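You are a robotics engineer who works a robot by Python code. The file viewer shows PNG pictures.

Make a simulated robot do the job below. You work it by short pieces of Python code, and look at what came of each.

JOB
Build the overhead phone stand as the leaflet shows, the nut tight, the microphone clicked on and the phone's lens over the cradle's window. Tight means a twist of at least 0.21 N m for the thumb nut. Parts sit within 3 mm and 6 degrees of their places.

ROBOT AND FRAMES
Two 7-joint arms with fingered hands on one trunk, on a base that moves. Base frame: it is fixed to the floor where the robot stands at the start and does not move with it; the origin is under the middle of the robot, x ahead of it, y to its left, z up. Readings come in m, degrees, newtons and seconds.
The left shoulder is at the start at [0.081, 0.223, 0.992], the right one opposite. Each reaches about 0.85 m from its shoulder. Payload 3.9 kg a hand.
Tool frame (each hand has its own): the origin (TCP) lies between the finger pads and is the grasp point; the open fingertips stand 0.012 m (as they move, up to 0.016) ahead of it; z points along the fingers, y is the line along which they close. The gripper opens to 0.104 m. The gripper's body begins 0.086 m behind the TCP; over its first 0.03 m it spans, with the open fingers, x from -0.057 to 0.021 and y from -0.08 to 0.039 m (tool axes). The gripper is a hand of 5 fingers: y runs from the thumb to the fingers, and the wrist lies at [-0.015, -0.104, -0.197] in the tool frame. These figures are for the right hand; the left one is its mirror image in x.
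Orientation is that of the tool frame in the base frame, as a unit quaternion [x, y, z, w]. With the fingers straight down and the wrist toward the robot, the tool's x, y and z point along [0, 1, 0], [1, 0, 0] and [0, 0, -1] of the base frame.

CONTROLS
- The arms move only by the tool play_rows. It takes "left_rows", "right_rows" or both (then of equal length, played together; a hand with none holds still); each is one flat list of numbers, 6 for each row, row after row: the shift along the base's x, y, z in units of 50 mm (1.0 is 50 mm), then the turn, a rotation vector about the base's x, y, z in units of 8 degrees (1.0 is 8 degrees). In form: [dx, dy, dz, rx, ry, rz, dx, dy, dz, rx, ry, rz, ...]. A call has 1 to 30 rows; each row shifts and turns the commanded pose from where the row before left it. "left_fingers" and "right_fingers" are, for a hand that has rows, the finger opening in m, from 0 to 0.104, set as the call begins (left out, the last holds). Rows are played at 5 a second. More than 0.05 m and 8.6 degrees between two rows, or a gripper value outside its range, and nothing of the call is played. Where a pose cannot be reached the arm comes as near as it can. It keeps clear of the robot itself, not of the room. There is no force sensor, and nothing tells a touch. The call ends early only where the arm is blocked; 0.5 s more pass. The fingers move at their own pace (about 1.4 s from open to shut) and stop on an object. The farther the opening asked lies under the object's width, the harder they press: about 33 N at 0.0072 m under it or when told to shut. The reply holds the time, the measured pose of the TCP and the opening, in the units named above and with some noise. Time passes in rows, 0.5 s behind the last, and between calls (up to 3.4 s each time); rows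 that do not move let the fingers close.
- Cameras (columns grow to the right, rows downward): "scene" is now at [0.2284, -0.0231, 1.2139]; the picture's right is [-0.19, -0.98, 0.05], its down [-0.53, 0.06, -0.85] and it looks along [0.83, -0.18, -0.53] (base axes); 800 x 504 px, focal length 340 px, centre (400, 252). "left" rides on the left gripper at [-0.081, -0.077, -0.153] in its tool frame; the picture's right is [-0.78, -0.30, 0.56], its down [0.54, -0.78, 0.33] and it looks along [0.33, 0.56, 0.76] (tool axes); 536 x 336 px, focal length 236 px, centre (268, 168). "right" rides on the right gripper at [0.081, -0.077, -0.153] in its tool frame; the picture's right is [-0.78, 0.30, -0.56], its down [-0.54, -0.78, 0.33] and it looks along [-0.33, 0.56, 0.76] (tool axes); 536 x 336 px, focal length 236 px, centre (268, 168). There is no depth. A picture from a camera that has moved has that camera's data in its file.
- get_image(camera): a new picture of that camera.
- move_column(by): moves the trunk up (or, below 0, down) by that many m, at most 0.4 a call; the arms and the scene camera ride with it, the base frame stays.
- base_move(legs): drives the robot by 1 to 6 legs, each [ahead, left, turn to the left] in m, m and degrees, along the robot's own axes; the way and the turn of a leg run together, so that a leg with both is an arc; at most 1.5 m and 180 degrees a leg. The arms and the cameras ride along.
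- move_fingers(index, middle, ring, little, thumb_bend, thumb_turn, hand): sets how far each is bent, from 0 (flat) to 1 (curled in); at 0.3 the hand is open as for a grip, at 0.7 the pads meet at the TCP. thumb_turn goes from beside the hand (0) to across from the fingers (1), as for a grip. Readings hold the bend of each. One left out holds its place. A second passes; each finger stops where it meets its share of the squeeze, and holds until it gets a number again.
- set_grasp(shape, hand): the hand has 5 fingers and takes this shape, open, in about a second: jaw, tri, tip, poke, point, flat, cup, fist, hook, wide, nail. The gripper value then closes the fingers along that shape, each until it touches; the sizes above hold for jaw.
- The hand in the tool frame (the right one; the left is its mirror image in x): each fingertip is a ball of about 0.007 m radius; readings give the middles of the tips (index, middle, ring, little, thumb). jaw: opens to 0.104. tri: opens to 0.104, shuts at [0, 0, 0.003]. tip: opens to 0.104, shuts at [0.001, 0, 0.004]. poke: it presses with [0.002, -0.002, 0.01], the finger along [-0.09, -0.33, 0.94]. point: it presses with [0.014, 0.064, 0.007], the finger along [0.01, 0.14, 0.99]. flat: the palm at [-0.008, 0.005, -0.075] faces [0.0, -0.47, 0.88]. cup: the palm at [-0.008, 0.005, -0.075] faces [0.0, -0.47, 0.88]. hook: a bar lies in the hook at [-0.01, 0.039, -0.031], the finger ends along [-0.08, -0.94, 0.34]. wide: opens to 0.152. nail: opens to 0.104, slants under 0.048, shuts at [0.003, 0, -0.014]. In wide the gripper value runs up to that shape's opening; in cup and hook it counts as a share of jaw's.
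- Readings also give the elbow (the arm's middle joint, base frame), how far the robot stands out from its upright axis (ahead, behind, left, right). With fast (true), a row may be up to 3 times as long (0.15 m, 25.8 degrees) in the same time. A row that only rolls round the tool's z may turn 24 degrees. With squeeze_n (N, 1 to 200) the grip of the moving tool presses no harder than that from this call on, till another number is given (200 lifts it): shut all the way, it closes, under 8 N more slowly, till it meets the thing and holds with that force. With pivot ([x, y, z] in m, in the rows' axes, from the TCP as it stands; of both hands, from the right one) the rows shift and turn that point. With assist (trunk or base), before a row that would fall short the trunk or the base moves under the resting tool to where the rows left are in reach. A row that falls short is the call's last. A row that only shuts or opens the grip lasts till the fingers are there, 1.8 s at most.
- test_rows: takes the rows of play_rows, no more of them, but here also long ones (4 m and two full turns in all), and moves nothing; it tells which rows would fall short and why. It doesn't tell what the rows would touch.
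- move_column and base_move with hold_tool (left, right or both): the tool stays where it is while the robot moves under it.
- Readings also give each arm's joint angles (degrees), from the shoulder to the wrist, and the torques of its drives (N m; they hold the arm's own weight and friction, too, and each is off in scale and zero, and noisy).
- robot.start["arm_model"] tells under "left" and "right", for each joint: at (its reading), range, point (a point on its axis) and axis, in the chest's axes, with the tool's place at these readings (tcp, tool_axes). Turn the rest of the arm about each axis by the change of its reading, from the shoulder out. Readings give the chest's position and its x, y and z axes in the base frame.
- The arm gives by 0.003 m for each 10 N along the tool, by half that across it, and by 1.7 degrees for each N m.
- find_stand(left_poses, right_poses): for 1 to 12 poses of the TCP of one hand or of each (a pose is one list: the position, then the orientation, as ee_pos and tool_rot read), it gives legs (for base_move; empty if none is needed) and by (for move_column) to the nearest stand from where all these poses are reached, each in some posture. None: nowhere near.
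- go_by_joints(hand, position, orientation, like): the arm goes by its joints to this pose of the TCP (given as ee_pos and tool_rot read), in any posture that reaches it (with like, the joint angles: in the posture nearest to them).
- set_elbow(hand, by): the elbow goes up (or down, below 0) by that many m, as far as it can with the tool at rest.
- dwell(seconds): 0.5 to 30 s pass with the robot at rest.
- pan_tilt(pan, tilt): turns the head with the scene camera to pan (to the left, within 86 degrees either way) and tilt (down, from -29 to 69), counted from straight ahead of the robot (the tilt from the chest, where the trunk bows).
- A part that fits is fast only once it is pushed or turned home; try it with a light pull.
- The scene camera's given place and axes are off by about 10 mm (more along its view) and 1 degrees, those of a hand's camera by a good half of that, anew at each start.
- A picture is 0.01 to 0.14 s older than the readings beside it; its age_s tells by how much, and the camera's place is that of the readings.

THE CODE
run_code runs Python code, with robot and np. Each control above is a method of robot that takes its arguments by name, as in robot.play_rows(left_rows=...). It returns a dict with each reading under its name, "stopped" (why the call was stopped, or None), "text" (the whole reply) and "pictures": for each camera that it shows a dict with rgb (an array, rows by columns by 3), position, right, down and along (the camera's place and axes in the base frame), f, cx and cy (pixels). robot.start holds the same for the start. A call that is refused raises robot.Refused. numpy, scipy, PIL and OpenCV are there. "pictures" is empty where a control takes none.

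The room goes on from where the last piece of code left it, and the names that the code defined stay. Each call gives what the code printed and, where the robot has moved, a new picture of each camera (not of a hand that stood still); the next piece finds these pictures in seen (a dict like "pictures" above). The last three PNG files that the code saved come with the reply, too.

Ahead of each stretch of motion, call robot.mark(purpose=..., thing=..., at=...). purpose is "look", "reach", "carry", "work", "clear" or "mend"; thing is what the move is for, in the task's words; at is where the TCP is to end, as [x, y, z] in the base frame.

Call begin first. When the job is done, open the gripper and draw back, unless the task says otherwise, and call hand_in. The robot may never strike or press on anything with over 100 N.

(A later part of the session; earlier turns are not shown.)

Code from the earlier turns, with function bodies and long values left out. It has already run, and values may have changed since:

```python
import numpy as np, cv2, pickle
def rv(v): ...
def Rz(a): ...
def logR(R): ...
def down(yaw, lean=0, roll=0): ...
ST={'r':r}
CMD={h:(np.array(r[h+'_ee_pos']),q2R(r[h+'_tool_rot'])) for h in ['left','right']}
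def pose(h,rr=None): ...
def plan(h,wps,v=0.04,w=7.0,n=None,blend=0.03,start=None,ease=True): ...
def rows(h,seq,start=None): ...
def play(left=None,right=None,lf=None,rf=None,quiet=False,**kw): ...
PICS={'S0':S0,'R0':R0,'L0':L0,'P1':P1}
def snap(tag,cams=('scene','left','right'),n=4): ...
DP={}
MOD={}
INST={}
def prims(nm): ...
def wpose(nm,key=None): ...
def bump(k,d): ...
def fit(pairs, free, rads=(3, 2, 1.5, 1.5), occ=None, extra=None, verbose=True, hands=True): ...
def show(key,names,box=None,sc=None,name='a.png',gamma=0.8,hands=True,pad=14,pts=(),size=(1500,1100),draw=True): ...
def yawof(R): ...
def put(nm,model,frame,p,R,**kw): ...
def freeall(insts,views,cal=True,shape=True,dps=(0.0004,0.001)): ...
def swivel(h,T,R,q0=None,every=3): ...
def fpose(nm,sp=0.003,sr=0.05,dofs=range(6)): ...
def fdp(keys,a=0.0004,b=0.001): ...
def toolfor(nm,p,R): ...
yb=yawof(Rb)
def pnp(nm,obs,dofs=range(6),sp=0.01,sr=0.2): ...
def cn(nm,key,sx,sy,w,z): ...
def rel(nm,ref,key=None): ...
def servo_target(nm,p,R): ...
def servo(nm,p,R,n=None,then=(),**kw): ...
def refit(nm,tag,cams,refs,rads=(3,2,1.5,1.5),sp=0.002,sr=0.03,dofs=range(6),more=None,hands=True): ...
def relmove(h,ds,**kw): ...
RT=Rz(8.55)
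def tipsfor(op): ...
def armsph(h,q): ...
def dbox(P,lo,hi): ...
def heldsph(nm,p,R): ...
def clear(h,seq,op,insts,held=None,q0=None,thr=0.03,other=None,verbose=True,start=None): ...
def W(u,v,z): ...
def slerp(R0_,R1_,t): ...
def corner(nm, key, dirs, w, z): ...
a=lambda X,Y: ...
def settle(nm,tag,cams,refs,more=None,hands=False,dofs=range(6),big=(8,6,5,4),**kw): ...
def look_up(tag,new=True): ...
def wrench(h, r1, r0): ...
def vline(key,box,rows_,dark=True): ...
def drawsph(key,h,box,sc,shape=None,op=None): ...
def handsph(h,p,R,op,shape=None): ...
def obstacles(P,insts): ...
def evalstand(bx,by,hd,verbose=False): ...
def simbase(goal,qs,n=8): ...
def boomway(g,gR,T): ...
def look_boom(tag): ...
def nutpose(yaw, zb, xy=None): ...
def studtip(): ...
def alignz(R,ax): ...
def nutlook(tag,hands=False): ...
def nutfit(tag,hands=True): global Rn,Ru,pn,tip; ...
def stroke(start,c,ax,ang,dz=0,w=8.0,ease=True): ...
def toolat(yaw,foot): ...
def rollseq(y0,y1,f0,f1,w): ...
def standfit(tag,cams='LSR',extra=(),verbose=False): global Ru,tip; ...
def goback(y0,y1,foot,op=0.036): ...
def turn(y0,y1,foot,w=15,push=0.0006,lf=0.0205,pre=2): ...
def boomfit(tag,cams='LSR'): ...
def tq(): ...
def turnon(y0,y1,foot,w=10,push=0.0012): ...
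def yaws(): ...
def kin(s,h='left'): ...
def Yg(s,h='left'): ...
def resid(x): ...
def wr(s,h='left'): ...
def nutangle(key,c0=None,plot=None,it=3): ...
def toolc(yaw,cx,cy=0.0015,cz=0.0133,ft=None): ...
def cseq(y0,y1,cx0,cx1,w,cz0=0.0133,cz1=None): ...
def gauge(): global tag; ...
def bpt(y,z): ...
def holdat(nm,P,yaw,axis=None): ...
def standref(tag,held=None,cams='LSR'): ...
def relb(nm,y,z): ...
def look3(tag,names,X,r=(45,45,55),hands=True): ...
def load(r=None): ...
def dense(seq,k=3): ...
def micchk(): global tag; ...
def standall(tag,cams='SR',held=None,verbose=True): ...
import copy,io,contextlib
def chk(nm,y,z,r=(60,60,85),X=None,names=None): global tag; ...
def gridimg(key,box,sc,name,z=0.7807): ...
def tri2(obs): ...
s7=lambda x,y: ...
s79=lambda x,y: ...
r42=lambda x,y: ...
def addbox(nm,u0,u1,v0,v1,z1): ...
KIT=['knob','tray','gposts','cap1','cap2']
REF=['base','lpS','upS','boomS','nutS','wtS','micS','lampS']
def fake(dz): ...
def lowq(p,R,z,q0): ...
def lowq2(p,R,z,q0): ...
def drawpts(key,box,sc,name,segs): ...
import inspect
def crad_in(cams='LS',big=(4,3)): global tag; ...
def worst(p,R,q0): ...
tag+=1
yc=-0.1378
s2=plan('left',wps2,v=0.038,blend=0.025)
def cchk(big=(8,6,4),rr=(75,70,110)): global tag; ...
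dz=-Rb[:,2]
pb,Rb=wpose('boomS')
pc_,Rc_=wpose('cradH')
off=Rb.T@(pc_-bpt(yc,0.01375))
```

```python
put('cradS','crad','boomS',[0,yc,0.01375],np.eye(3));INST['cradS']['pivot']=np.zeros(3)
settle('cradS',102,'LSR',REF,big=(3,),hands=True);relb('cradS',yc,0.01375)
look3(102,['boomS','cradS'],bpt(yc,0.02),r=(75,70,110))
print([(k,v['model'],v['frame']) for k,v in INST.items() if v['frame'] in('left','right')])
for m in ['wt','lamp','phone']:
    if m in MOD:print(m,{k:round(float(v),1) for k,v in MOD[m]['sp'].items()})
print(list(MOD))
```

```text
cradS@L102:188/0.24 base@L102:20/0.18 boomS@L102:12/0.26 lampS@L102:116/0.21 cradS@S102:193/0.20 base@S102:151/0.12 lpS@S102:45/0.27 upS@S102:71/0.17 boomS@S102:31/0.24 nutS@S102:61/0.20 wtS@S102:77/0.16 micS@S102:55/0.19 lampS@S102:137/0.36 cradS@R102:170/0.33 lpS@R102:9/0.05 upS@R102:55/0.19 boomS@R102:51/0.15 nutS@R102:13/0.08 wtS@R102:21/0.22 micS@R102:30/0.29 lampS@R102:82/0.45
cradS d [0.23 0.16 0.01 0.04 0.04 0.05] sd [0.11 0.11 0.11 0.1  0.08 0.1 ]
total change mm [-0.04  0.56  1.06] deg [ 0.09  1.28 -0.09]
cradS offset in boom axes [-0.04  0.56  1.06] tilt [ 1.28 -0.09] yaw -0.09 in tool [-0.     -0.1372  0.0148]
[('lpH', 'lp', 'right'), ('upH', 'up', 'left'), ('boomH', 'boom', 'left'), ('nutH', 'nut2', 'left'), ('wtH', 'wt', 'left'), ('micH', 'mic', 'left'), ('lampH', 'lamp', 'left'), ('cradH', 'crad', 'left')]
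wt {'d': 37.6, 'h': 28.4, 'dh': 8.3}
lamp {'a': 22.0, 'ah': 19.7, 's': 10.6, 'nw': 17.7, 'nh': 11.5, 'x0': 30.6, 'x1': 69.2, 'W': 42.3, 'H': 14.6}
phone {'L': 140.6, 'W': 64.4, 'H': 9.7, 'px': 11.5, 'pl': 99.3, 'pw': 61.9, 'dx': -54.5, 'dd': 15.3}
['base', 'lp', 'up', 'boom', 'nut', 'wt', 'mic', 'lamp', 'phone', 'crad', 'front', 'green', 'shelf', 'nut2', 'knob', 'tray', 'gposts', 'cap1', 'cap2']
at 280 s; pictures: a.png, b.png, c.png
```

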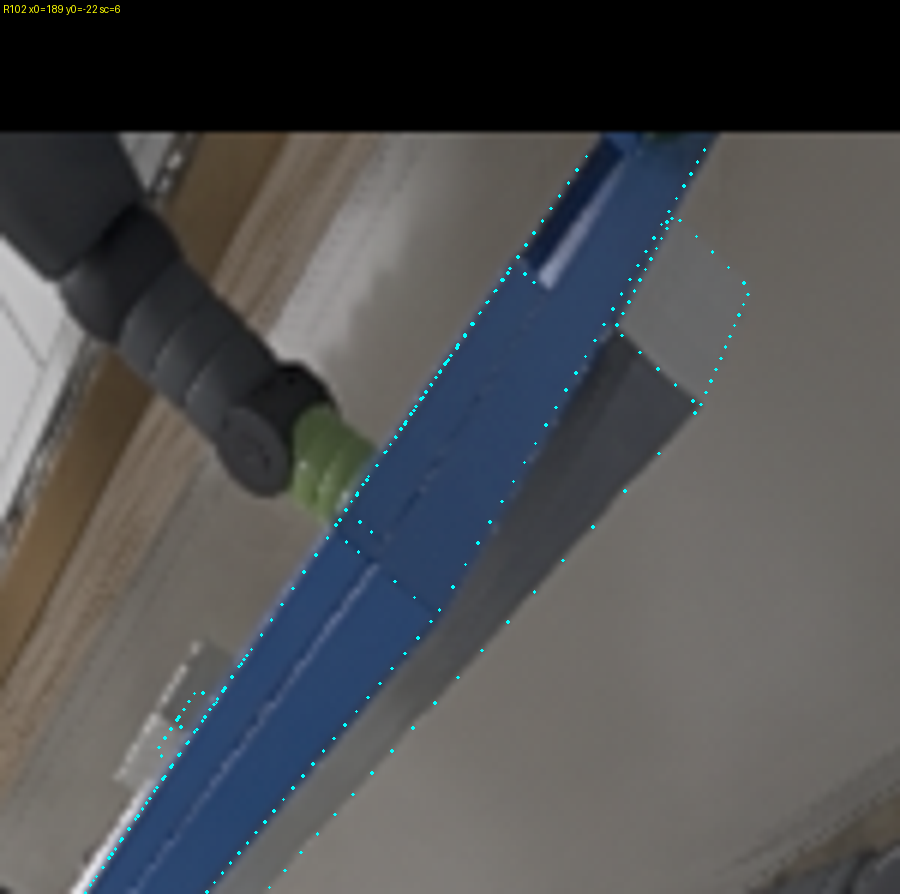

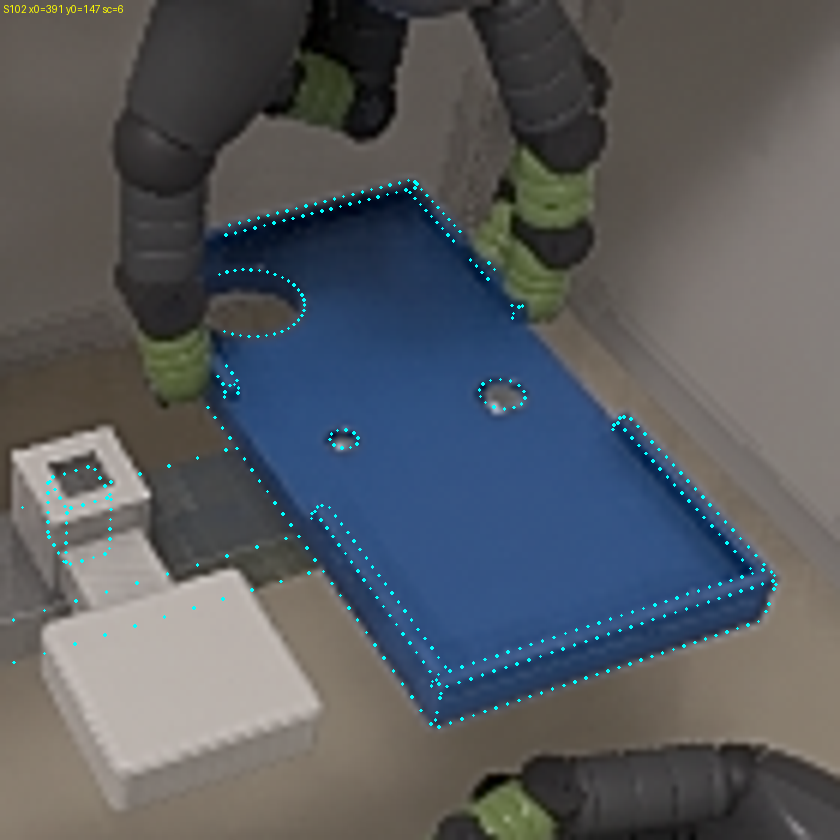

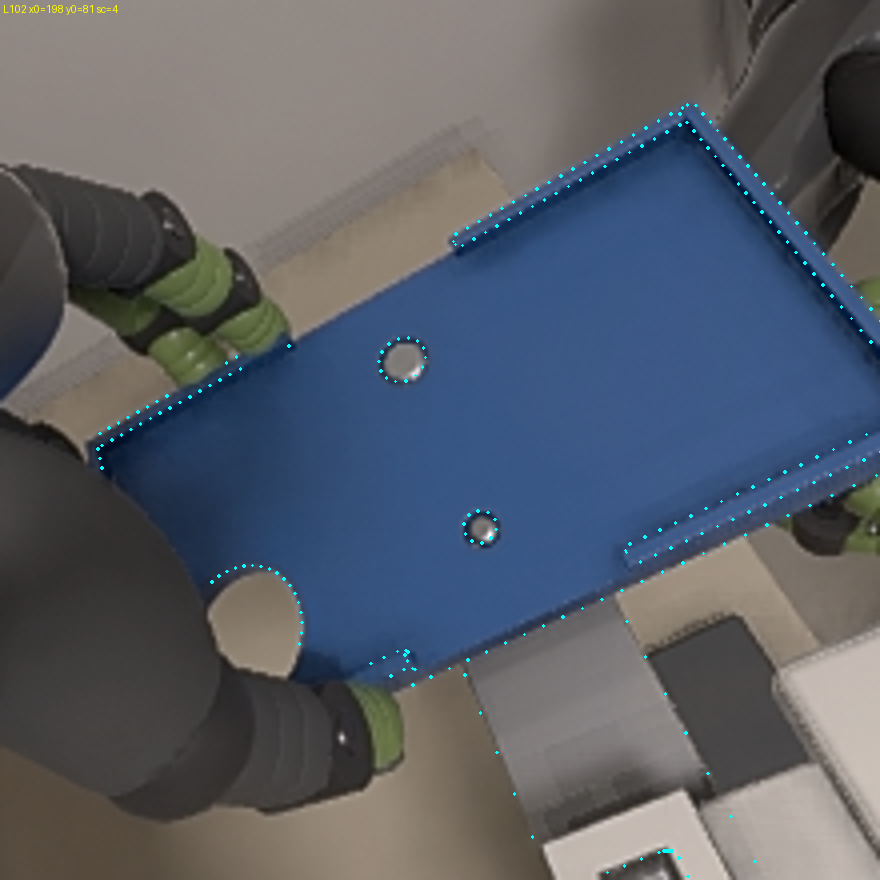

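```python
import copy
for nm,keys in [('wtH',['L75','L74','L73','L72']),('lampH',['L90','L89','L88','L87']),('boomH',['L37','L36','L35','L34','L33','L32']),('upH',['L23','L22','L20','L19','L18'])]:
    sv=copy.deepcopy(INST[nm])
    for k in keys:
        DPk=DP.pop(k,None)
        try:
            for rads in [(5,4,3),(3,2,1.5),(1.5,1.5)]:
                fit([(nm,k)],fpose(nm,0.002,0.04),rads=rads,verbose=False,occ=[nm])
            o=INST[nm];pv=-sv['R'].T@sv['p']
            print(nm,k,PICS[k]['st']['time_s'],((o['p']+o['R']@pv)*1e3).round(1),np.degrees(logR(o['R']@sv['R'].T)).round(1),PICS[k]['st']['left_opening'])
        except Exception as e:print(nm,k,e)
        if DPk is not None:DP[k]=DPk
    INST[nm]=sv
pp,Rp_=wpose('phone');print(pp,pp@RT,yawof(Rp_))
for yw in [1.5]:
    for lean in [0,-10,10]:
        print(lean);swivel('left',pp+[0,0,0.013],down(yw,lean,0),every=4)
```

```text
wtH L75 208.2 [ 0.7  0.4 -0.2] [ 0.2 -0.1 -0. ] 0.0287
wtH L74 206.7 [-1.2 -0.9  0.4] [ 1.5  0.6 -0. ] 0.028
wtH L73 203.9 [-1.2 -1.6 -1.2] [ 0.8 -0.  -0. ] 0.0285
wtH L72 198.6 [-0.9  0.9  0.6] [ 2.2 -0.6 -0.1] 0.0273
lampH L90 248.2 [-1.2 -0.3 -1.3] [ 0.5  2.3 -0.6] 0.0754
lampH L89 246.6 [ 0.7 -0.6 -2.8] [ 0.4  2.1 -0.1] 0.0767
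lampH L88 244.9 [-0.9 -0.3 -3.2] [ 0.1  1.6 -0.9] 0.0761
lampH L87 238.1 [ 2.2  1.2 -3.5] [ 0.9  3.1 -0.7] 0.0773
boomH L37 87.0 [ 0.2 -0.2  1.2] [ 0.4 -0.2  0.1] 0.0257
boomH L36 85.9 [ 1.2  0.1 -0.6] [ 0.3 -2.6  0.9] 0.0242
boomH L35 84.8 [0.9 0.6 0.1] [-0.3 -2.5  1. ] 0.0253
boomH L34 83.6 [1.7 0.4 2.3] [ 0.8 -1.2  0. ] 0.0248
boomH L33 79.7 [ 2.2 -0.9 -1.1] [ 1.2 -0.5 -0.8] 0.0253
boomH L32 76.6 [ 1.   0.6 -1.6] [-0.1 -1.3  0.6] 0.0263
upH L23 49.1 [ 2.2 -1.   0.1] [0.3 2.3 1. ] 0.0131
upH L22 47.9 [3.4 2.1 1. ] [ 0.2  2.2 -2.6] 0.0142
upH L20 47.2 [2.6 3.9 0.4] [ 0.5  0.9 -4.2] 0.0142
upH L19 45.9 [ 0.4 -0.7 -0.6] [  0.2   1.5 -12.8] 0.0139
upH L18 40.4 [-4.6 -2.5 -4. ] [  4.2   5.9 -17.1] 0.0145
[ 0.7861 -0.1496  0.7807] [ 0.7552 -0.2648  0.7807] 91.48286392106628
0
   [ 115.   59. -144.  111.   39.  -46.   97.] m 3.0 j 3 elb [0.55 0.07 1.17]
   [ 103.   65. -127.  111.   40.  -52.   88.] m 20.0 j 3 elb [0.54 0.09 1.14]
   [  89.   68. -109.  111.   39.  -56.   81.] m 33.0 j 4 elb [0.53 0.1  1.11]
   [ 74.  69. -91. 111.  38. -60.  76.] m 33.0 j 4 elb [0.52 0.1  1.08]
   [ 60.  68. -73. 111.  37. -63.  71.] m 33.0 j 4 elb [0.51 0.1  1.05]
   [ 46.  66. -56. 111.  36. -67.  65.] m 33.0 j 4 elb [0.5  0.1  1.02]
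   [ 33.  60. -38. 111.  33. -72.  58.] m 33.0 j 4 elb [0.48 0.09 0.98]
   [ 24.  51. -22. 111.  29. -78.  48.] m 33.0 j 4 elb [0.46 0.07 0.93]
   [ 19.  39.  -9. 111.  22. -84.  35.] m 31.0 j 6 elb [0.45 0.02 0.88]
   [ 18.  26.   2. 111.  14. -88.  22.] m 27.0 j 6 elb [ 0.44 -0.04  0.84]
   [ 20.  12.  12. 111.   5. -91.   7.] m 24.0 j 6 elb [ 0.43 -0.11  0.82]
   [ 23.  -1.  22. 111.  -4. -91.  -7.] m 22.0 j 2 elb [ 0.43 -0.18  0.82]
   [ 29. -12.  33. 111. -13. -89. -21.] m 11.0 j 2 elb [ 0.44 -0.25  0.84]
   [ 38. -22.  45. 111. -20. -85. -34.] m 1.0 j 2 elb [ 0.46 -0.31  0.88]
-10
   [ 115.   57. -141.  104.   61.  -45.   79.] m 6.0 j 3 elb [0.56 0.06 1.18]
   [ 103.   63. -123.  104.   59.  -52.   73.] m 24.0 j 3 elb [0.55 0.08 1.14]
   [  89.   65. -105.  104.   56.  -58.   68.] m 40.0 j 4 elb [0.54 0.09 1.11]
   [ 75.  66. -87. 104.  54. -64.  64.] m 40.0 j 4 elb [0.53 0.09 1.08]
   [ 61.  65. -69. 104.  51. -69.  60.] m 40.0 j 4 elb [0.52 0.09 1.05]
   [ 48.  61. -51. 104.  47. -74.  55.] m 40.0 j 4 elb [0.51 0.08 1.01]
   [ 36.  55. -34. 104.  42. -81.  48.] m 34.0 j 6 elb [0.5  0.07 0.97]
   [ 29.  46. -19. 104.  35. -88.  39.] m 27.0 j 6 elb [0.48 0.04 0.92]
   [ 25.  34.  -6. 104.  25. -94.  28.] m 21.0 j 6 elb [ 0.47 -0.01  0.88]
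   [ 25.  21.   4. 104.  14. -99.  15.] m 16.0 j 6 elb [ 0.47 -0.07  0.85]
   [  27.    9.   15.  104.    2. -101.    2.] m 14.0 j 6 elb [ 0.47 -0.13  0.84]
   [  31.   -2.   25.  104.  -10. -100.  -12.] m 15.0 j 6 elb [ 0.47 -0.2   0.84]
   [ 38. -13.  36. 104. -21. -97. -24.] m 10.0 j 2 elb [ 0.48 -0.26  0.87]
   [ 46. -21.  49. 104. -31. -91. -36.] m 2.0 j 2 elb [ 0.49 -0.31  0.9 ]
   [114. -16. 139. 104. -63. -36. -88.] m 7.0 j 2 elb [ 0.59 -0.31  1.22]
10
   [ 111.   62. -143.  116.   19.  -53.  110.] m 4.0 j 3 elb [0.55 0.08 1.16]
   [  98.   67. -126.  116.   20.  -56.  100.] m 21.0 j 3 elb [0.53 0.09 1.12]
   [  84.   70. -108.  116.   21.  -58.   93.] m 28.0 j 4 elb [0.52 0.1  1.1 ]
   [ 69.  71. -90. 116.  21. -60.  87.] m 28.0 j 4 elb [0.51 0.11 1.07]
   [ 54.  70. -73. 116.  21. -62.  81.] m 28.0 j 4 elb [0.49 0.11 1.05]
   [ 39.  67. -55. 116.  20. -64.  75.] m 28.0 j 4 elb [0.48 0.11 1.02]
   [ 26.  62. -38. 116.  19. -67.  66.] m 28.0 j 4 elb [0.46 0.1  0.98]
   [ 17.  53. -22. 116.  17. -70.  55.] m 28.0 j 4 elb [0.44 0.08 0.93]
   [ 12.  41.  -9. 116.  14. -74.  41.] m 28.0 j 4 elb [0.42 0.04 0.88]
   [ 11.  27.   1. 116.   9. -77.  25.] m 28.0 j 4 elb [ 0.4  -0.02  0.84]
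   [ 12.  12.  11. 116.   4. -79.  10.] m 28.0 j 4 elb [ 0.39 -0.1   0.81]
   [ 16.  -1.  21. 116.  -1. -79.  -6.] m 22.0 j 2 elb [ 0.39 -0.17  0.81]
   [ 22. -14.  32. 116.  -7. -78. -21.] m 9.0 j 2 elb [ 0.41 -0.25  0.83]
at 280 s; pictures: none, as the robot has not moved
```

```python
ONT=REF+['cradS','phone']+KIT
p0_,R0g=CMD['left']
yph=yawof(wpose('phone')[1])
Rph=down(yph-90,0,0);Pph=wpose('phone')[0]+[0,0,0.0115]
wps=[(p0_+[-0.003,0.002,0.05],R0g),(W(0.565,-0.58,1.13),down(-76,0,-4)),(W(0.565,-0.42,1.135),down(-48,0,0)),(W(0.585,-0.32,1.08),down(-25,0,0)),(W(0.61,-0.29,0.96),down(-8,0,0)),(W(0.68,-0.275,0.86),Rph),(Pph+W(-0.005,0,0.04),Rph),(Pph+[0,0,0.018],Rph)]
s3=plan('left',wps,v=0.04,w=7.5,blend=0.03)
s3=[CMD['left']]+s3
q3=clear('left',dense(s3,2),0.088,ONT);print(len(s3))
for p,R in s3:print((p@RT).round(3),end=' ')
print(robot.test_rows(left_rows=rows('left',s3))['text'])
```

```text
left 42 rows; joint margin (np.float64(0.0), np.int64(4), 27) end q [ 51.  67. -60. 112.  38. -68.  66.] elb [0.5  0.1  1.04] 
   {'cradS/tip': '4@0', 'cradS/ttip': '9@0', 'tray/ttip': '14@39', 'cap1/ttip': '16@41', 'boomS/ttip': '17@0', 'phone/ttip': '17@41', 'shelf/upper': '17@9', 'phone/tip': '17@41', 'lampS/ttip': '18@0', 'cradS/fing': '18@0', 'boomS/tip': '18@0', 'table/ttip': '18@41', 'table/tip': '19@41', 'leaf/upper': '21@9', 'micS/ttip': '25@9', 'shelf/fore': '29@9', 'shelf/wrist': '30@38'}
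22
[ 0.584 -0.653  1.054] [ 0.583 -0.652  1.074] [ 0.579 -0.641  1.103] [ 0.572 -0.609  1.12 ] [ 0.566 -0.572  1.129] [ 0.565 -0.534  1.131] [ 0.565 -0.496  1.133] [ 0.565 -0.458  1.134] [ 0.566 -0.42   1.131] [ 0.571 -0.388  1.117] [ 0.578 -0.357  1.1  ] [ 0.584 -0.327  1.08 ] [ 0.592 -0.312  1.046] [ 0.6   -0.303  1.01 ] [ 0.608 -0.294  0.974] [ 0.624 -0.287  0.94 ] [ 0.646 -0.282  0.909] [ 0.668 -0.278  0.878] [ 0.696 -0.273  0.854] [ 0.731 -0.268  0.839] [ 0.752 -0.265  0.823] [ 0.755 -0.265  0.81 ] every row is in reach
left fingertips at the last pose, as now bent (base frame): [[0.831, -0.158, 0.804], [0.832, -0.141, 0.804], [0.782, -0.125, 0.873], [0.78, -0.114, 0.88], [0.746, -0.151, 0.806]]
at 280 s; pictures: scene
```

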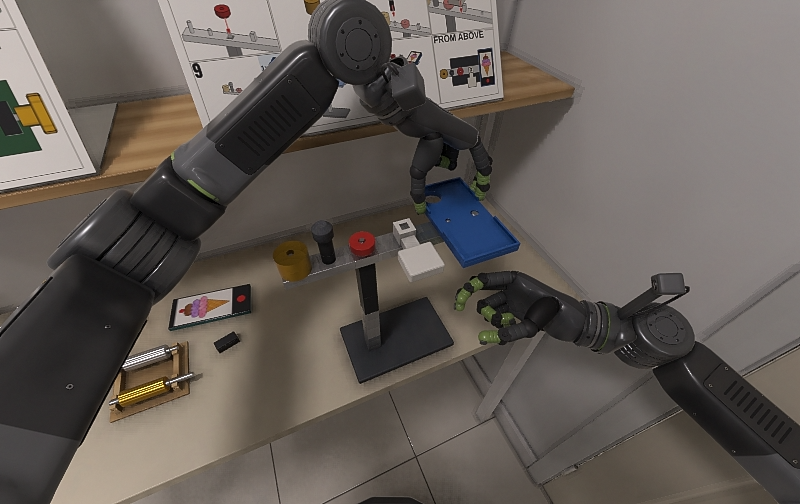

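```python
wps=[(p0_+[-0.003,0.002,0.05],R0g),(W(0.565,-0.58,1.13),down(-80,0,-4)),(W(0.57,-0.43,1.135),down(-62,0,0)),(W(0.595,-0.335,1.08),down(-48,0,0)),(W(0.62,-0.315,0.95),down(-30,0,0)),(W(0.675,-0.285,0.86),down(-11,0,0)),(Pph+W(-0.005,0,0.04),Rph),(Pph+[0,0,0.018],Rph)]
s3=plan('left',wps,v=0.04,w=7.5,blend=0.03)
s3=[CMD['left']]+s3
q3=clear('left',dense(s3,2),0.088,ONT);print(len(s3))
print(robot.test_rows(left_rows=rows('left',s3))['text'])
```

```text
left 40 rows; joint margin (np.float64(7.0), np.int64(4), 27) end q [ 44.  65. -51. 112.  37. -70.  63.] elb [0.49 0.1  1.02] 
   {'cradS/tip': '5@0', 'cradS/ttip': '9@0', 'tray/ttip': '14@37', 'cap1/ttip': '16@39', 'shelf/upper': '17@9', 'boomS/ttip': '17@0', 'phone/ttip': '17@39', 'phone/tip': '17@39', 'lampS/ttip': '18@0', 'cradS/fing': '18@0', 'boomS/tip': '18@0', 'table/ttip': '18@39', 'table/tip': '19@39', 'leaf/upper': '21@9', 'shelf/palm': '23@24', 'shelf/fing': '24@23', 'micS/ttip': '25@9', 'micS/tip': '28@15', 'shelf/fore': '29@9', 'shelf/wrist': '30@36'}
21
every row is in reach
left fingertips at the last pose, as now bent (base frame): [[0.831, -0.158, 0.805], [0.832, -0.141, 0.805], [0.782, -0.125, 0.874], [0.78, -0.114, 0.88], [0.746, -0.152, 0.806]]
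at 280 s; pictures: scene
```

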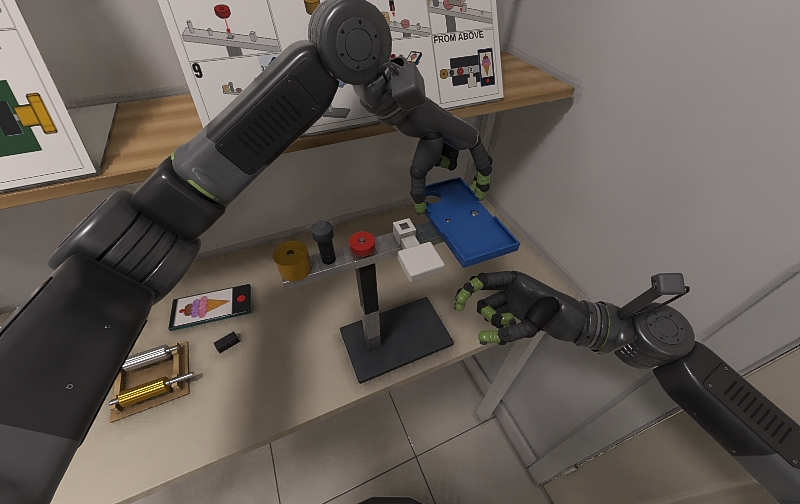

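```python
sA=[CMD['left']]+plan('left',[(p0_+[-0.003,0.002,0.05],R0g)],v=0.03)
robot.mark(purpose='clear',thing='cradle',at=[float(x) for x in sA[-1][0]])
r=play(left=sA,lf=0.089)
snap(tag)
standall(tag,'LSR','cradS',verbose=False)
settle('cradS',tag,'LSR',REF,big=(4,3),hands=True);relb('cradS',yc,0.01375)
with contextlib.redirect_stdout(io.StringIO()): settle('lampS',tag,'LSR',[k for k in REF if k!='lampS']+['cradS'],big=(3,),hands=True)
relb('lampS',-0.0548,0.01375)
look3(tag,['boomS','cradS','lampS'],bpt(-0.11,0.02),r=(85,80,110));tag+=1
```

```text
t 281.7 stopped None chest [0.2155, -0.3575, 1.1291]
left [ 0.6734 -0.5586  1.1039] err mm [ 1.6 -1.3 -0.6] deg [ 0.15 -0.17  0.22] open 0.0897 bend [0.36, 0.36, 0.95, 0.96, 0.35, 0.98] 
   q [90.9, 9.4, -51.0, 77.7, 87.0, -87.7, 2.0] elb [0.6367, -0.2046, 1.1162] tq [18.12, 0.17, 5.27, 2.56, 0.29, 0.75, 0.04]
boom [ 0.6268 -0.4297  1.0235] [-1.09 -0.84 -1.73]
{'base': -0.1, 'lpS': -0.36, 'upS': -0.29, 'boomS': -1.73}
cradS@L103:230/0.32 base@L103:50/0.13 lpS@L103:3/1.70 boomS@L103:15/0.43 lampS@L103:125/0.30 cradS@S103:250/0.26 base@S103:150/0.16 lpS@S103:45/0.25 upS@S103:65/0.19 boomS@S103:37/0.21 nutS@S103:61/0.20 wtS@S103:78/0.15 micS@S103:55/0.19 lampS@S103:135/0.31 cradS@R103:158/0.23 lpS@R103:10/0.07 upS@R103:56/0.24 boomS@R103:50/0.18 nutS@R103:12/0.14 wtS@R103:23/0.15 micS@R103:37/0.21 lampS@R103:80/0.33
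cradS d [ 0.21  0.05 -0.04  0.13  0.01  0.01] sd [0.12 0.1  0.1  0.11 0.07 0.09]
total change mm [ 0.35 -0.12 -0.53] deg [ 0.15 -0.9   0.18]
cradS offset in boom axes [0.31 0.44 0.54] tilt [ 0.38 -0.23] yaw 0.09 in tool [ 0.0003 -0.1374  0.0143]
lampS offset in boom axes [-0.21 -0.09  1.56] tilt [-0.39  0.4 ] yaw -0.54 in tool [-0.0002 -0.0549  0.0153]
at 282 s; pictures: scene, left, a.png, b.png, c.png
```

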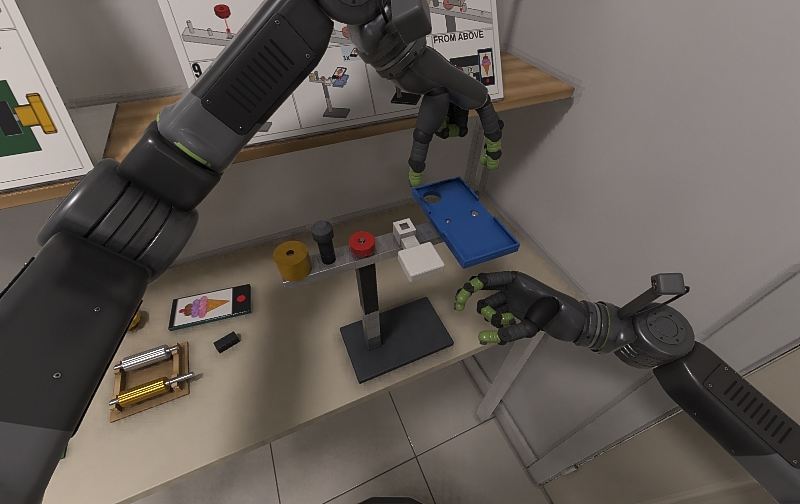

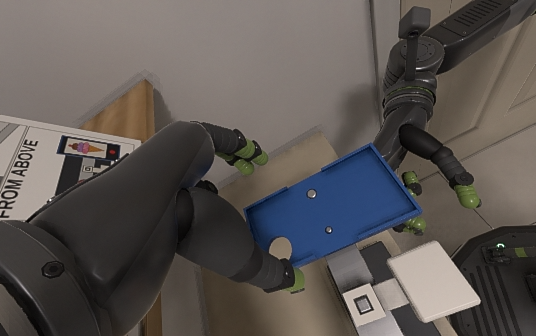

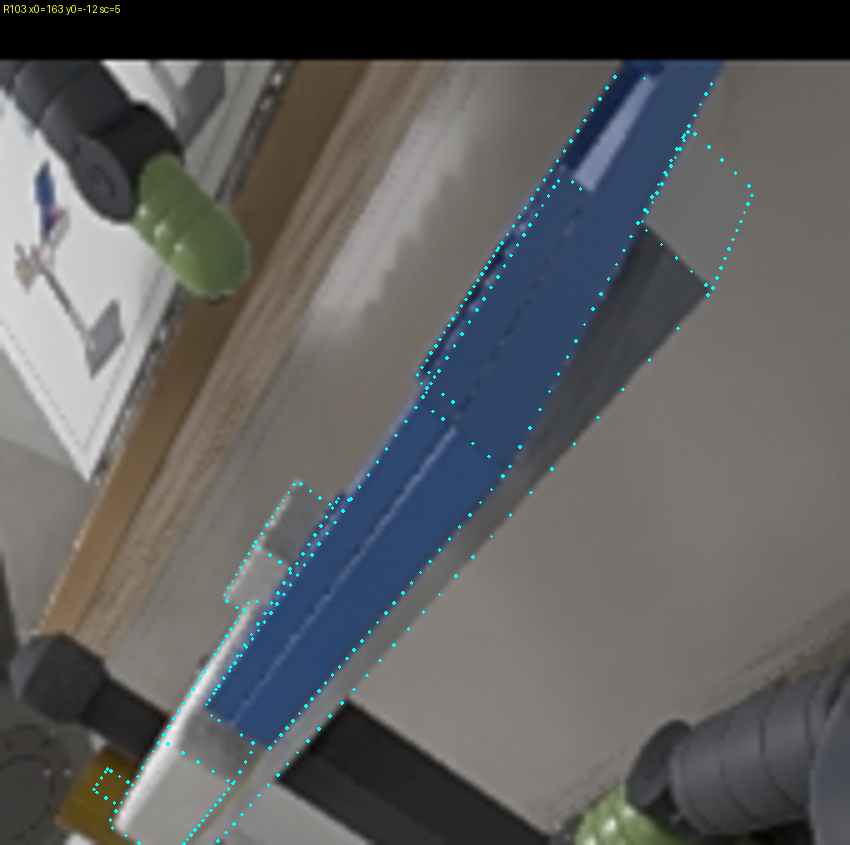

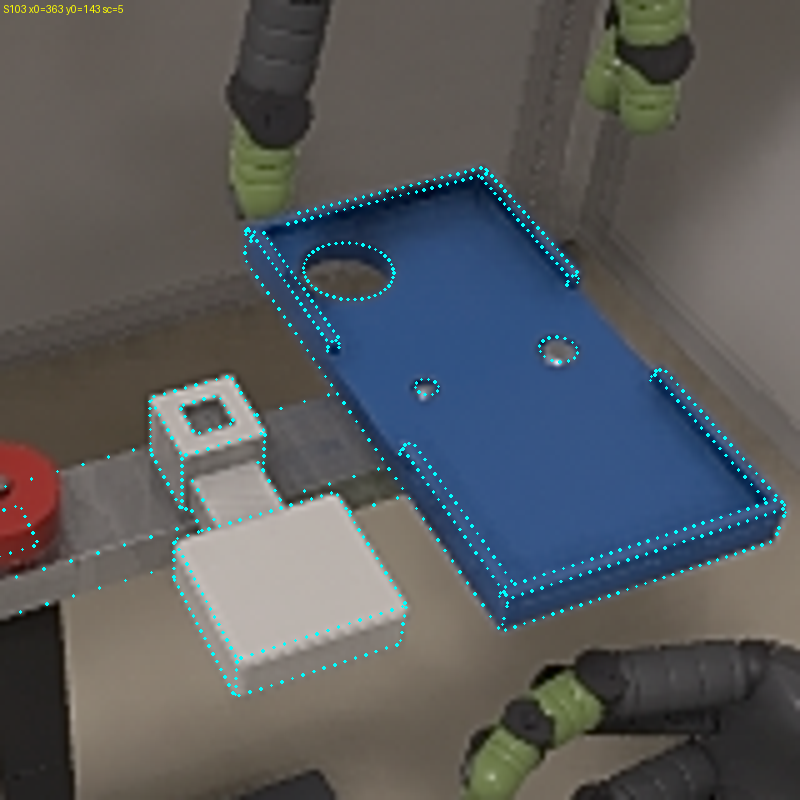

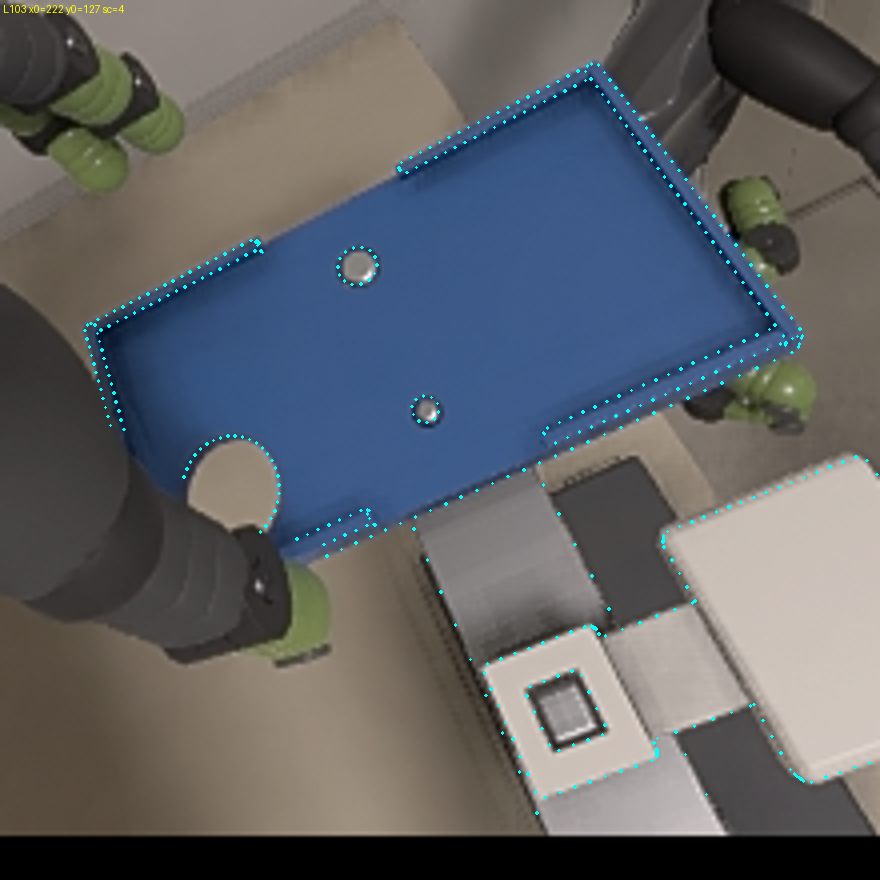

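```python
wps=[(W(0.565,-0.58,1.13),down(-80,0,-4)),(W(0.57,-0.43,1.135),down(-62,0,0)),(W(0.595,-0.335,1.08),down(-48,0,0)),(W(0.62,-0.315,0.95),down(-30,0,0)),(W(0.675,-0.285,0.86),down(-11,0,0)),(Pph+W(-0.005,0,0.04),Rph),(Pph+[0,0,0.018],Rph)]
s3=plan('left',wps,v=0.04,w=7.5,blend=0.03)
q3=clear('left',dense(s3,2),0.088,ONT);print(len(s3))
t_=robot.test_rows(left_rows=rows('left',s3))['text']
if 'every row is in reach' in t_:
    robot.mark(purpose='reach',thing='phone',at=[float(x) for x in Pph])
    r=play(left=s3);load();snap(tag,('left','scene'))
    show('L%d'%tag,['phone'],box=(200,40,500,330),name='a.png')
else:print(t_)
```

```text
left 36 rows; joint margin (np.float64(7.0), np.int64(4), 23) end q [ 43.  65. -50. 112.  37. -70.  62.] elb [0.49 0.1  1.02] 
   {'tray/ttip': '14@33', 'cap1/ttip': '16@35', 'shelf/upper': '17@5', 'phone/ttip': '17@35', 'phone/tip': '17@35', 'table/ttip': '18@35', 'table/tip': '19@35', 'leaf/upper': '21@5', 'shelf/fing': '23@19', 'shelf/palm': '23@20', 'micS/ttip': '25@5', 'micS/tip': '28@11', 'shelf/fore': '29@5', 'shelf/wrist': '30@32'}
19
t 286.6 stopped None chest [0.2135, -0.3559, 1.1301]
left [ 0.7849 -0.1497  0.809 ] err mm [-1.2 -0.1 -1.2] deg [0.   0.   0.14] open 0.0897 bend [0.36, 0.36, 0.95, 0.96, 0.35, 0.98] 
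   q [44.6, 65.4, -51.7, 111.6, 37.1, -69.8, 63.1] elb [0.4946, 0.1008, 1.0202] tq [11.23, 8.26, 6.05, 3.69, -0.63, 0.32, 0.14]
F [ 0.   1.5 -0.5] M [-0.35 -0.   -0.25]
at 287 s; pictures: scene, left, a.png
```

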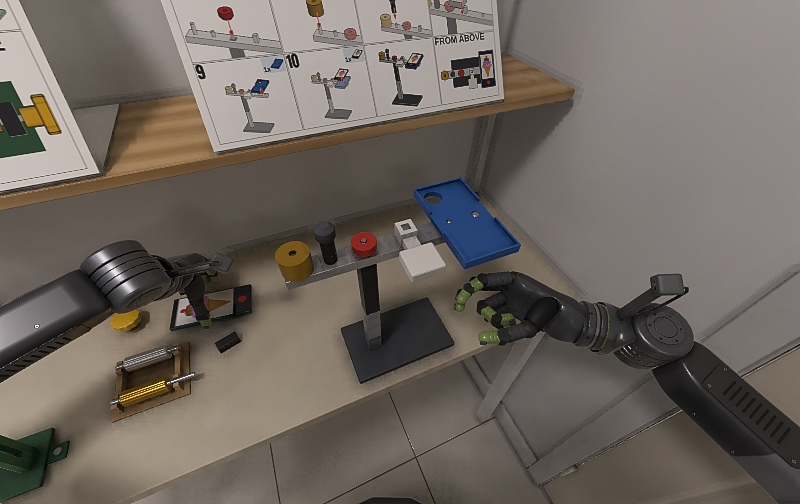

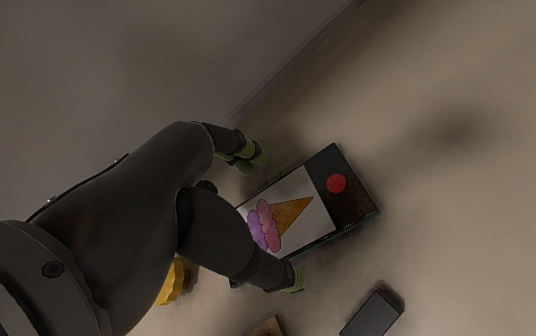

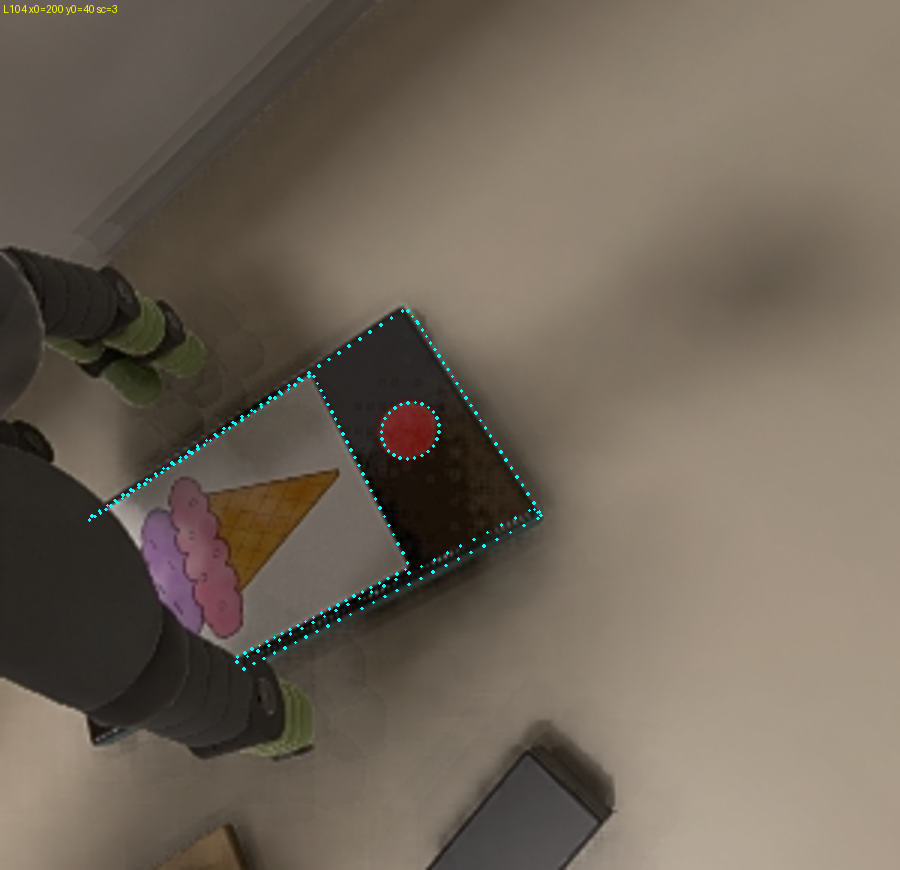

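```python
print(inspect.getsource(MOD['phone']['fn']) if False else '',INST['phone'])
keys=['L104','S104','S103','S93','L93','L92','L95','L98']
f=fpose('phone',0.002,0.02);f.update(fdp(keys))
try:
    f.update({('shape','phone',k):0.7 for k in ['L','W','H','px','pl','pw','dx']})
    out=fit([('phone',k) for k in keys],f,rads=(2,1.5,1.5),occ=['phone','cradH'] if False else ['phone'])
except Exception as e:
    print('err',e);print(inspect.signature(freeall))
print(wpose('phone'),{k:round(float(v),1) for k,v in MOD['phone']['sp'].items()})
show('S103',['phone'],box=(160,275,262,340),name='a.png',size=(1500,1000))
show('S103',['phone'],box=(160,275,262,340),name='b.png',size=(1500,1000),draw=False)
show('L104',['phone'],box=(220,130,400,300),name='c.png',gamma=0.55)
```

```text
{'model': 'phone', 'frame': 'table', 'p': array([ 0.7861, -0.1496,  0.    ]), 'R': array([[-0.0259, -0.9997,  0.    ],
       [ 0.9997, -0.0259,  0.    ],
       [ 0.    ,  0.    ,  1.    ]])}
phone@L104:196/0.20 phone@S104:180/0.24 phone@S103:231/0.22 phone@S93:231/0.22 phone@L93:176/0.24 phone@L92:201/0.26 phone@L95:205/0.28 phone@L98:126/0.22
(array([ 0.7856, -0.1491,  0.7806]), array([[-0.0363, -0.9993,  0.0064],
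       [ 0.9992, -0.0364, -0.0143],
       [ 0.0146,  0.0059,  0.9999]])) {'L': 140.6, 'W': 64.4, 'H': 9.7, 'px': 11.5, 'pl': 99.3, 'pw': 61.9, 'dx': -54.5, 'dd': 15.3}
at 287 s; pictures: a.png, b.png, c.png
```

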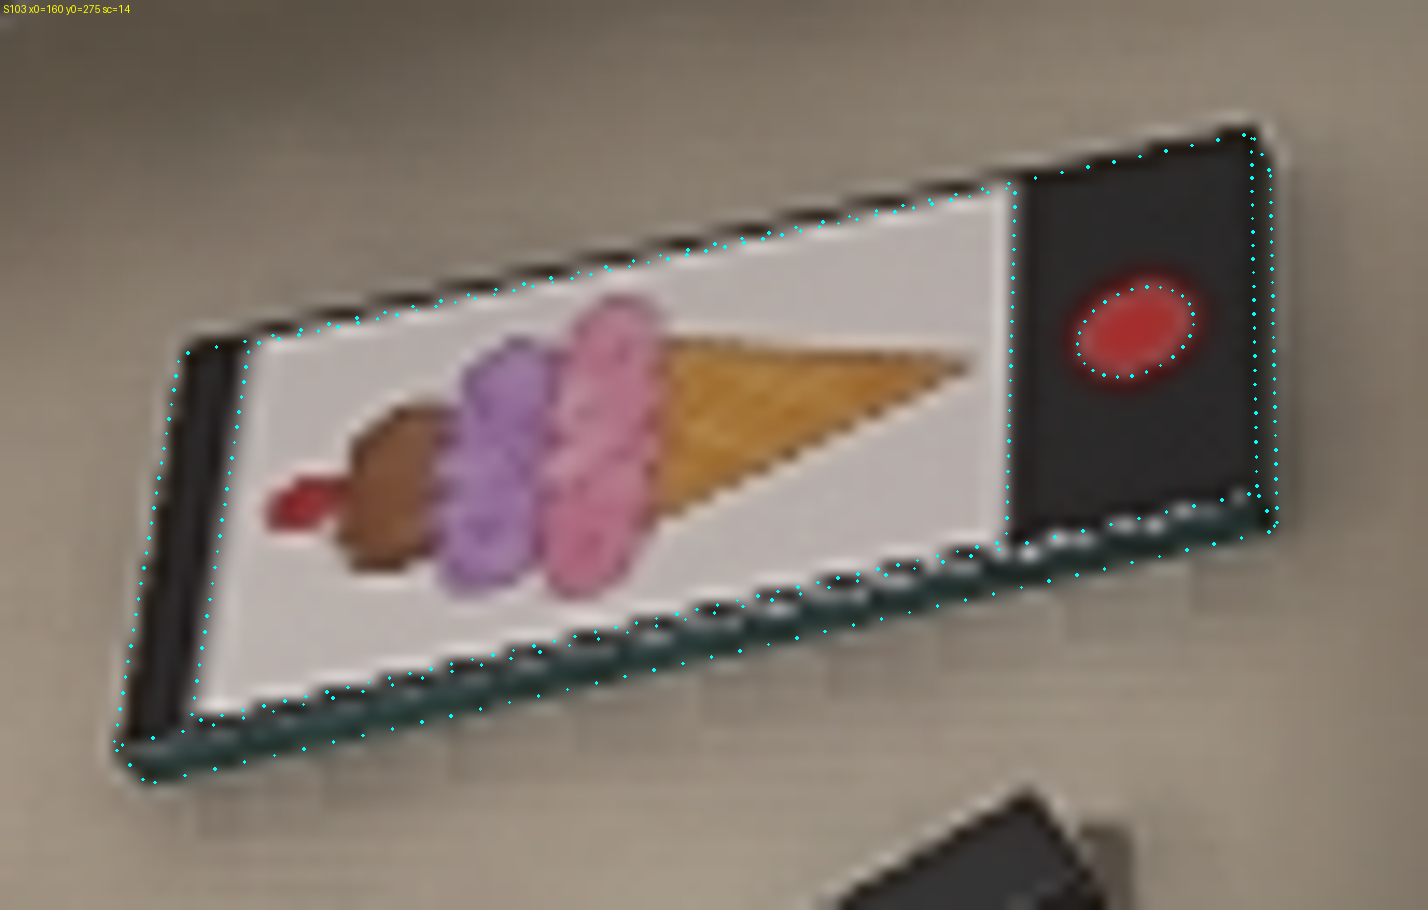

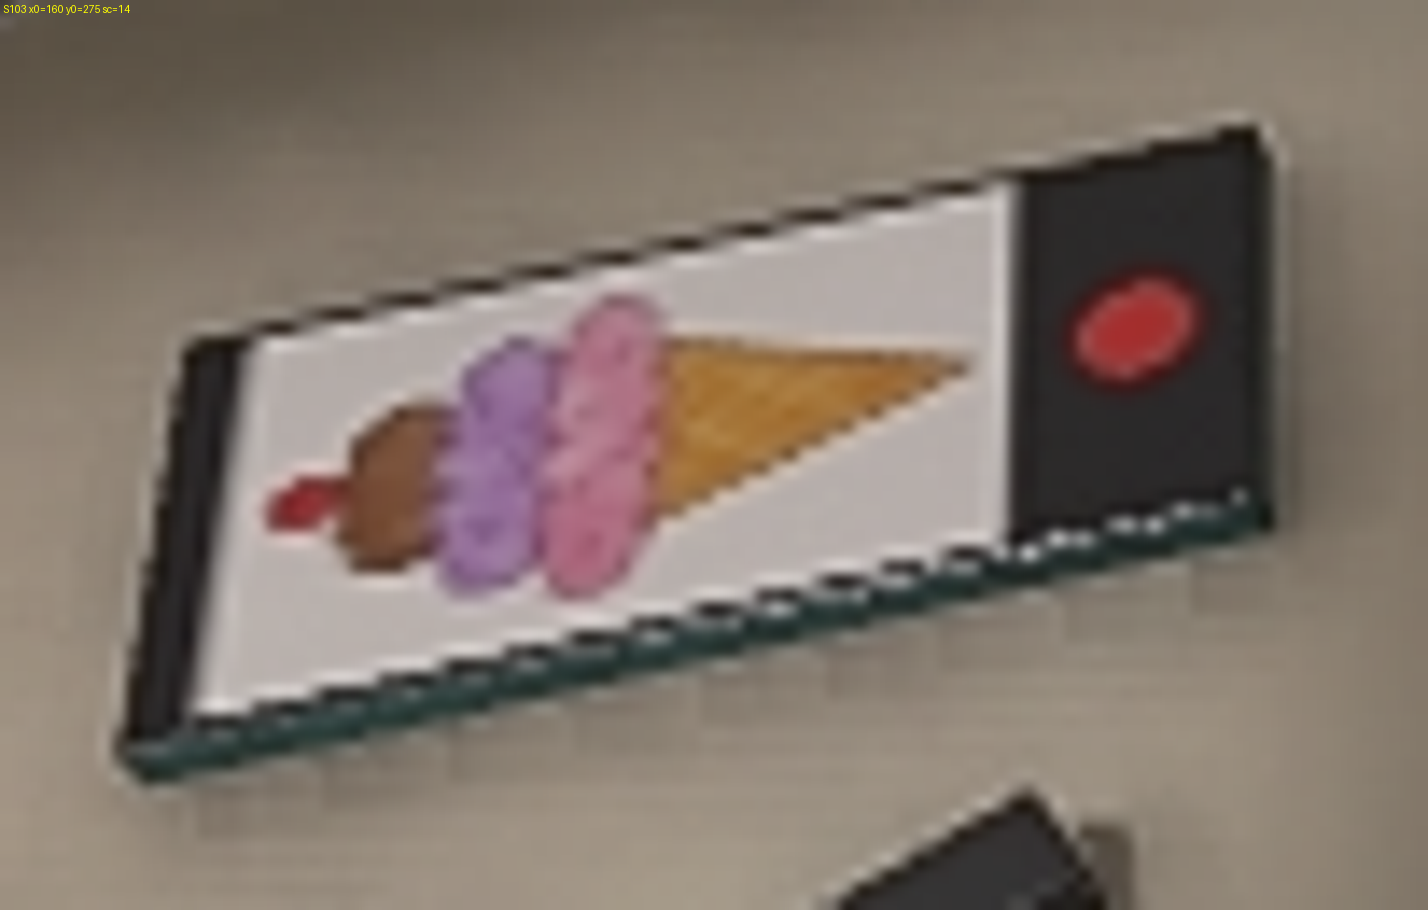

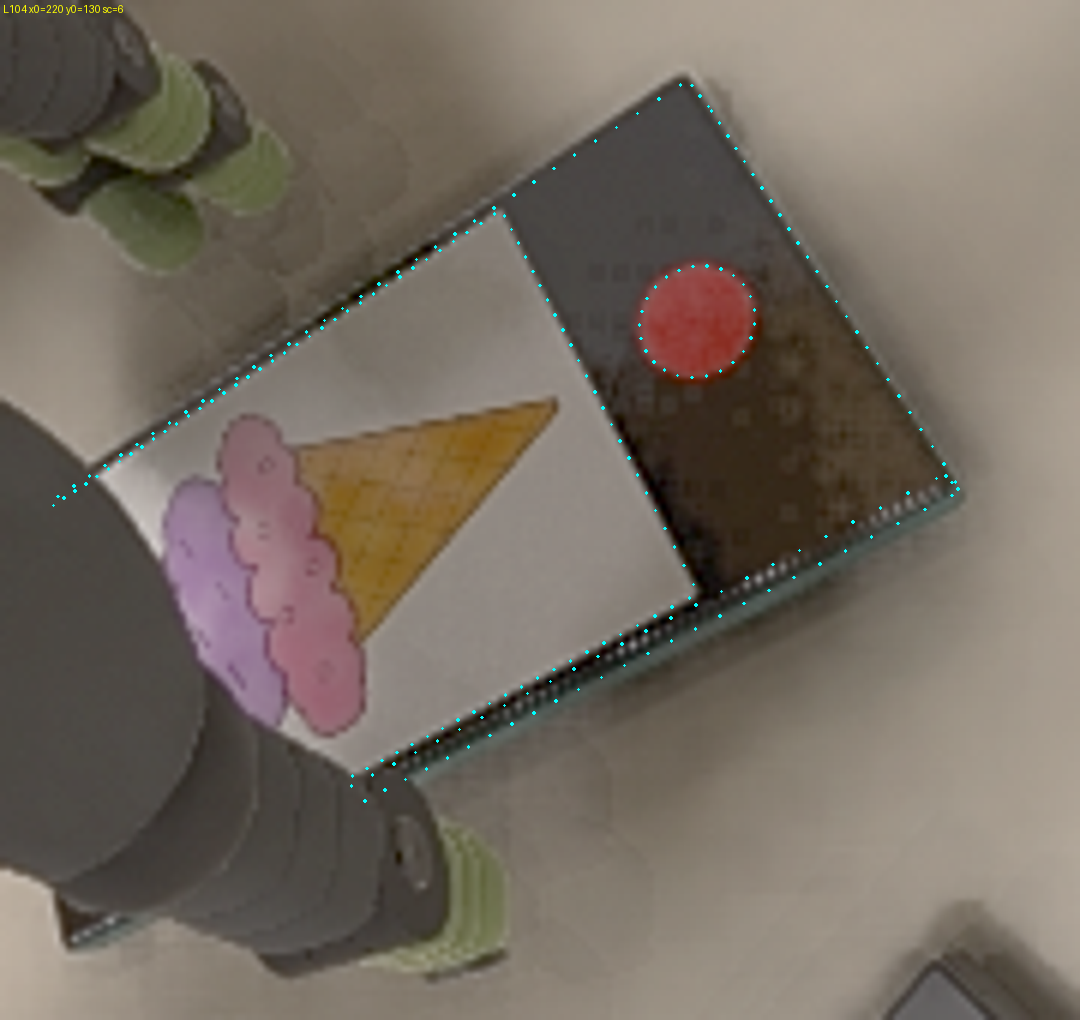

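```python
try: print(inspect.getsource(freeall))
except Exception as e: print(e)
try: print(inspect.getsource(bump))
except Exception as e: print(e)
try: print(list(freeall(['phone'],['L104']).items())[:30])
except Exception as e: print(e)
print(prims('phone'))
```

```text
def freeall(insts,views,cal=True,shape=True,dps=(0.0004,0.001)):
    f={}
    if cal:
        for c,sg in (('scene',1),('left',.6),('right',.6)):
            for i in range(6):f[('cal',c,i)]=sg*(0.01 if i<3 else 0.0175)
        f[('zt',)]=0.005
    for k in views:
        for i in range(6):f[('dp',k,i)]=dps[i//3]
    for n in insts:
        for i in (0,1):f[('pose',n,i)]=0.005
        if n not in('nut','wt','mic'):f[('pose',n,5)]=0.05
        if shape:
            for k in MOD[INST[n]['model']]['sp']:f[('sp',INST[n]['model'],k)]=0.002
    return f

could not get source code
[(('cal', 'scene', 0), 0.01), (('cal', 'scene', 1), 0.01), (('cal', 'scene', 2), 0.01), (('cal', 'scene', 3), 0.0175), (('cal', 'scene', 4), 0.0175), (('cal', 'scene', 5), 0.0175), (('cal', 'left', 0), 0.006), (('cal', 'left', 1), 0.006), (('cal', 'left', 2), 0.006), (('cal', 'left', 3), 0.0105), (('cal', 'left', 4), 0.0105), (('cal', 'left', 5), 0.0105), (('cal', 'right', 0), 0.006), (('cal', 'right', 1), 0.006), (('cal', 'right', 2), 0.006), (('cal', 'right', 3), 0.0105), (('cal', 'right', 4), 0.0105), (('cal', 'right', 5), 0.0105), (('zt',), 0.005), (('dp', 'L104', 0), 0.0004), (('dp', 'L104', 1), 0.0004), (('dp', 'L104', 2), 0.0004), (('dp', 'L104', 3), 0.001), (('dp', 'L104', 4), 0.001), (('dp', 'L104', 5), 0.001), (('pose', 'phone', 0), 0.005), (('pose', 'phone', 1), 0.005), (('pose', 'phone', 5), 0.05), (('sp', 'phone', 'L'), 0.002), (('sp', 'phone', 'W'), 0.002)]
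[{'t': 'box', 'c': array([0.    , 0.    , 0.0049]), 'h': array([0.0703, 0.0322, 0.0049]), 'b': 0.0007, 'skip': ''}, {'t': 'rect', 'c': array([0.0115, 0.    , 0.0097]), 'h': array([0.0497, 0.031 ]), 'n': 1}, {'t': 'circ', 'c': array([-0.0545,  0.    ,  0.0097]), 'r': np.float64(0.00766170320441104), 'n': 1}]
at 287 s; pictures: none, as the robot has not moved
```

```python
sp=MOD['phone']['sp'];sp['W']=67.8;sp['L']=141.5
keys=['L104','S104','S103','S93','L93','L92','L95','L98','L4','L2']
f=fpose('phone',0.002,0.02);f.update(fdp(keys));f.update({('sp','phone',k):0.001 for k in sp})
out=fit([('phone',k) for k in keys],f,rads=(1.2,1.0,1.0),occ=['phone'])
print(wpose('phone'),{k:round(float(v),1) for k,v in MOD['phone']['sp'].items()})
show('S103',['phone'],box=(160,275,262,340),name='a.png',size=(1500,1000))
show('L93',['phone'],box=(180,5,240,95),name='b.png',gamma=0.6)
show('L104',['phone'],box=(220,130,400,300),name='c.png',gamma=0.55)
```

```text
phone@L104:185/0.13 phone@S104:177/0.20 phone@S103:229/0.17 phone@S93:231/0.19 phone@L93:175/0.15 phone@L92:201/0.12 phone@L95:203/0.16 phone@L98:126/0.14 phone@L4:177/0.20 phone@L2:135/0.14
(array([ 0.7858, -0.1492,  0.7818]), array([[-0.0347, -0.9994,  0.0051],
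       [ 0.9993, -0.0348, -0.0138],
       [ 0.014 ,  0.0046,  0.9999]])) {'L': 140.6, 'W': 67.8, 'H': 8.5, 'px': 11.6, 'pl': 99.3, 'pw': 62.1, 'dx': -54.4, 'dd': 15.2}
at 287 s; pictures: a.png, b.png, c.png
```

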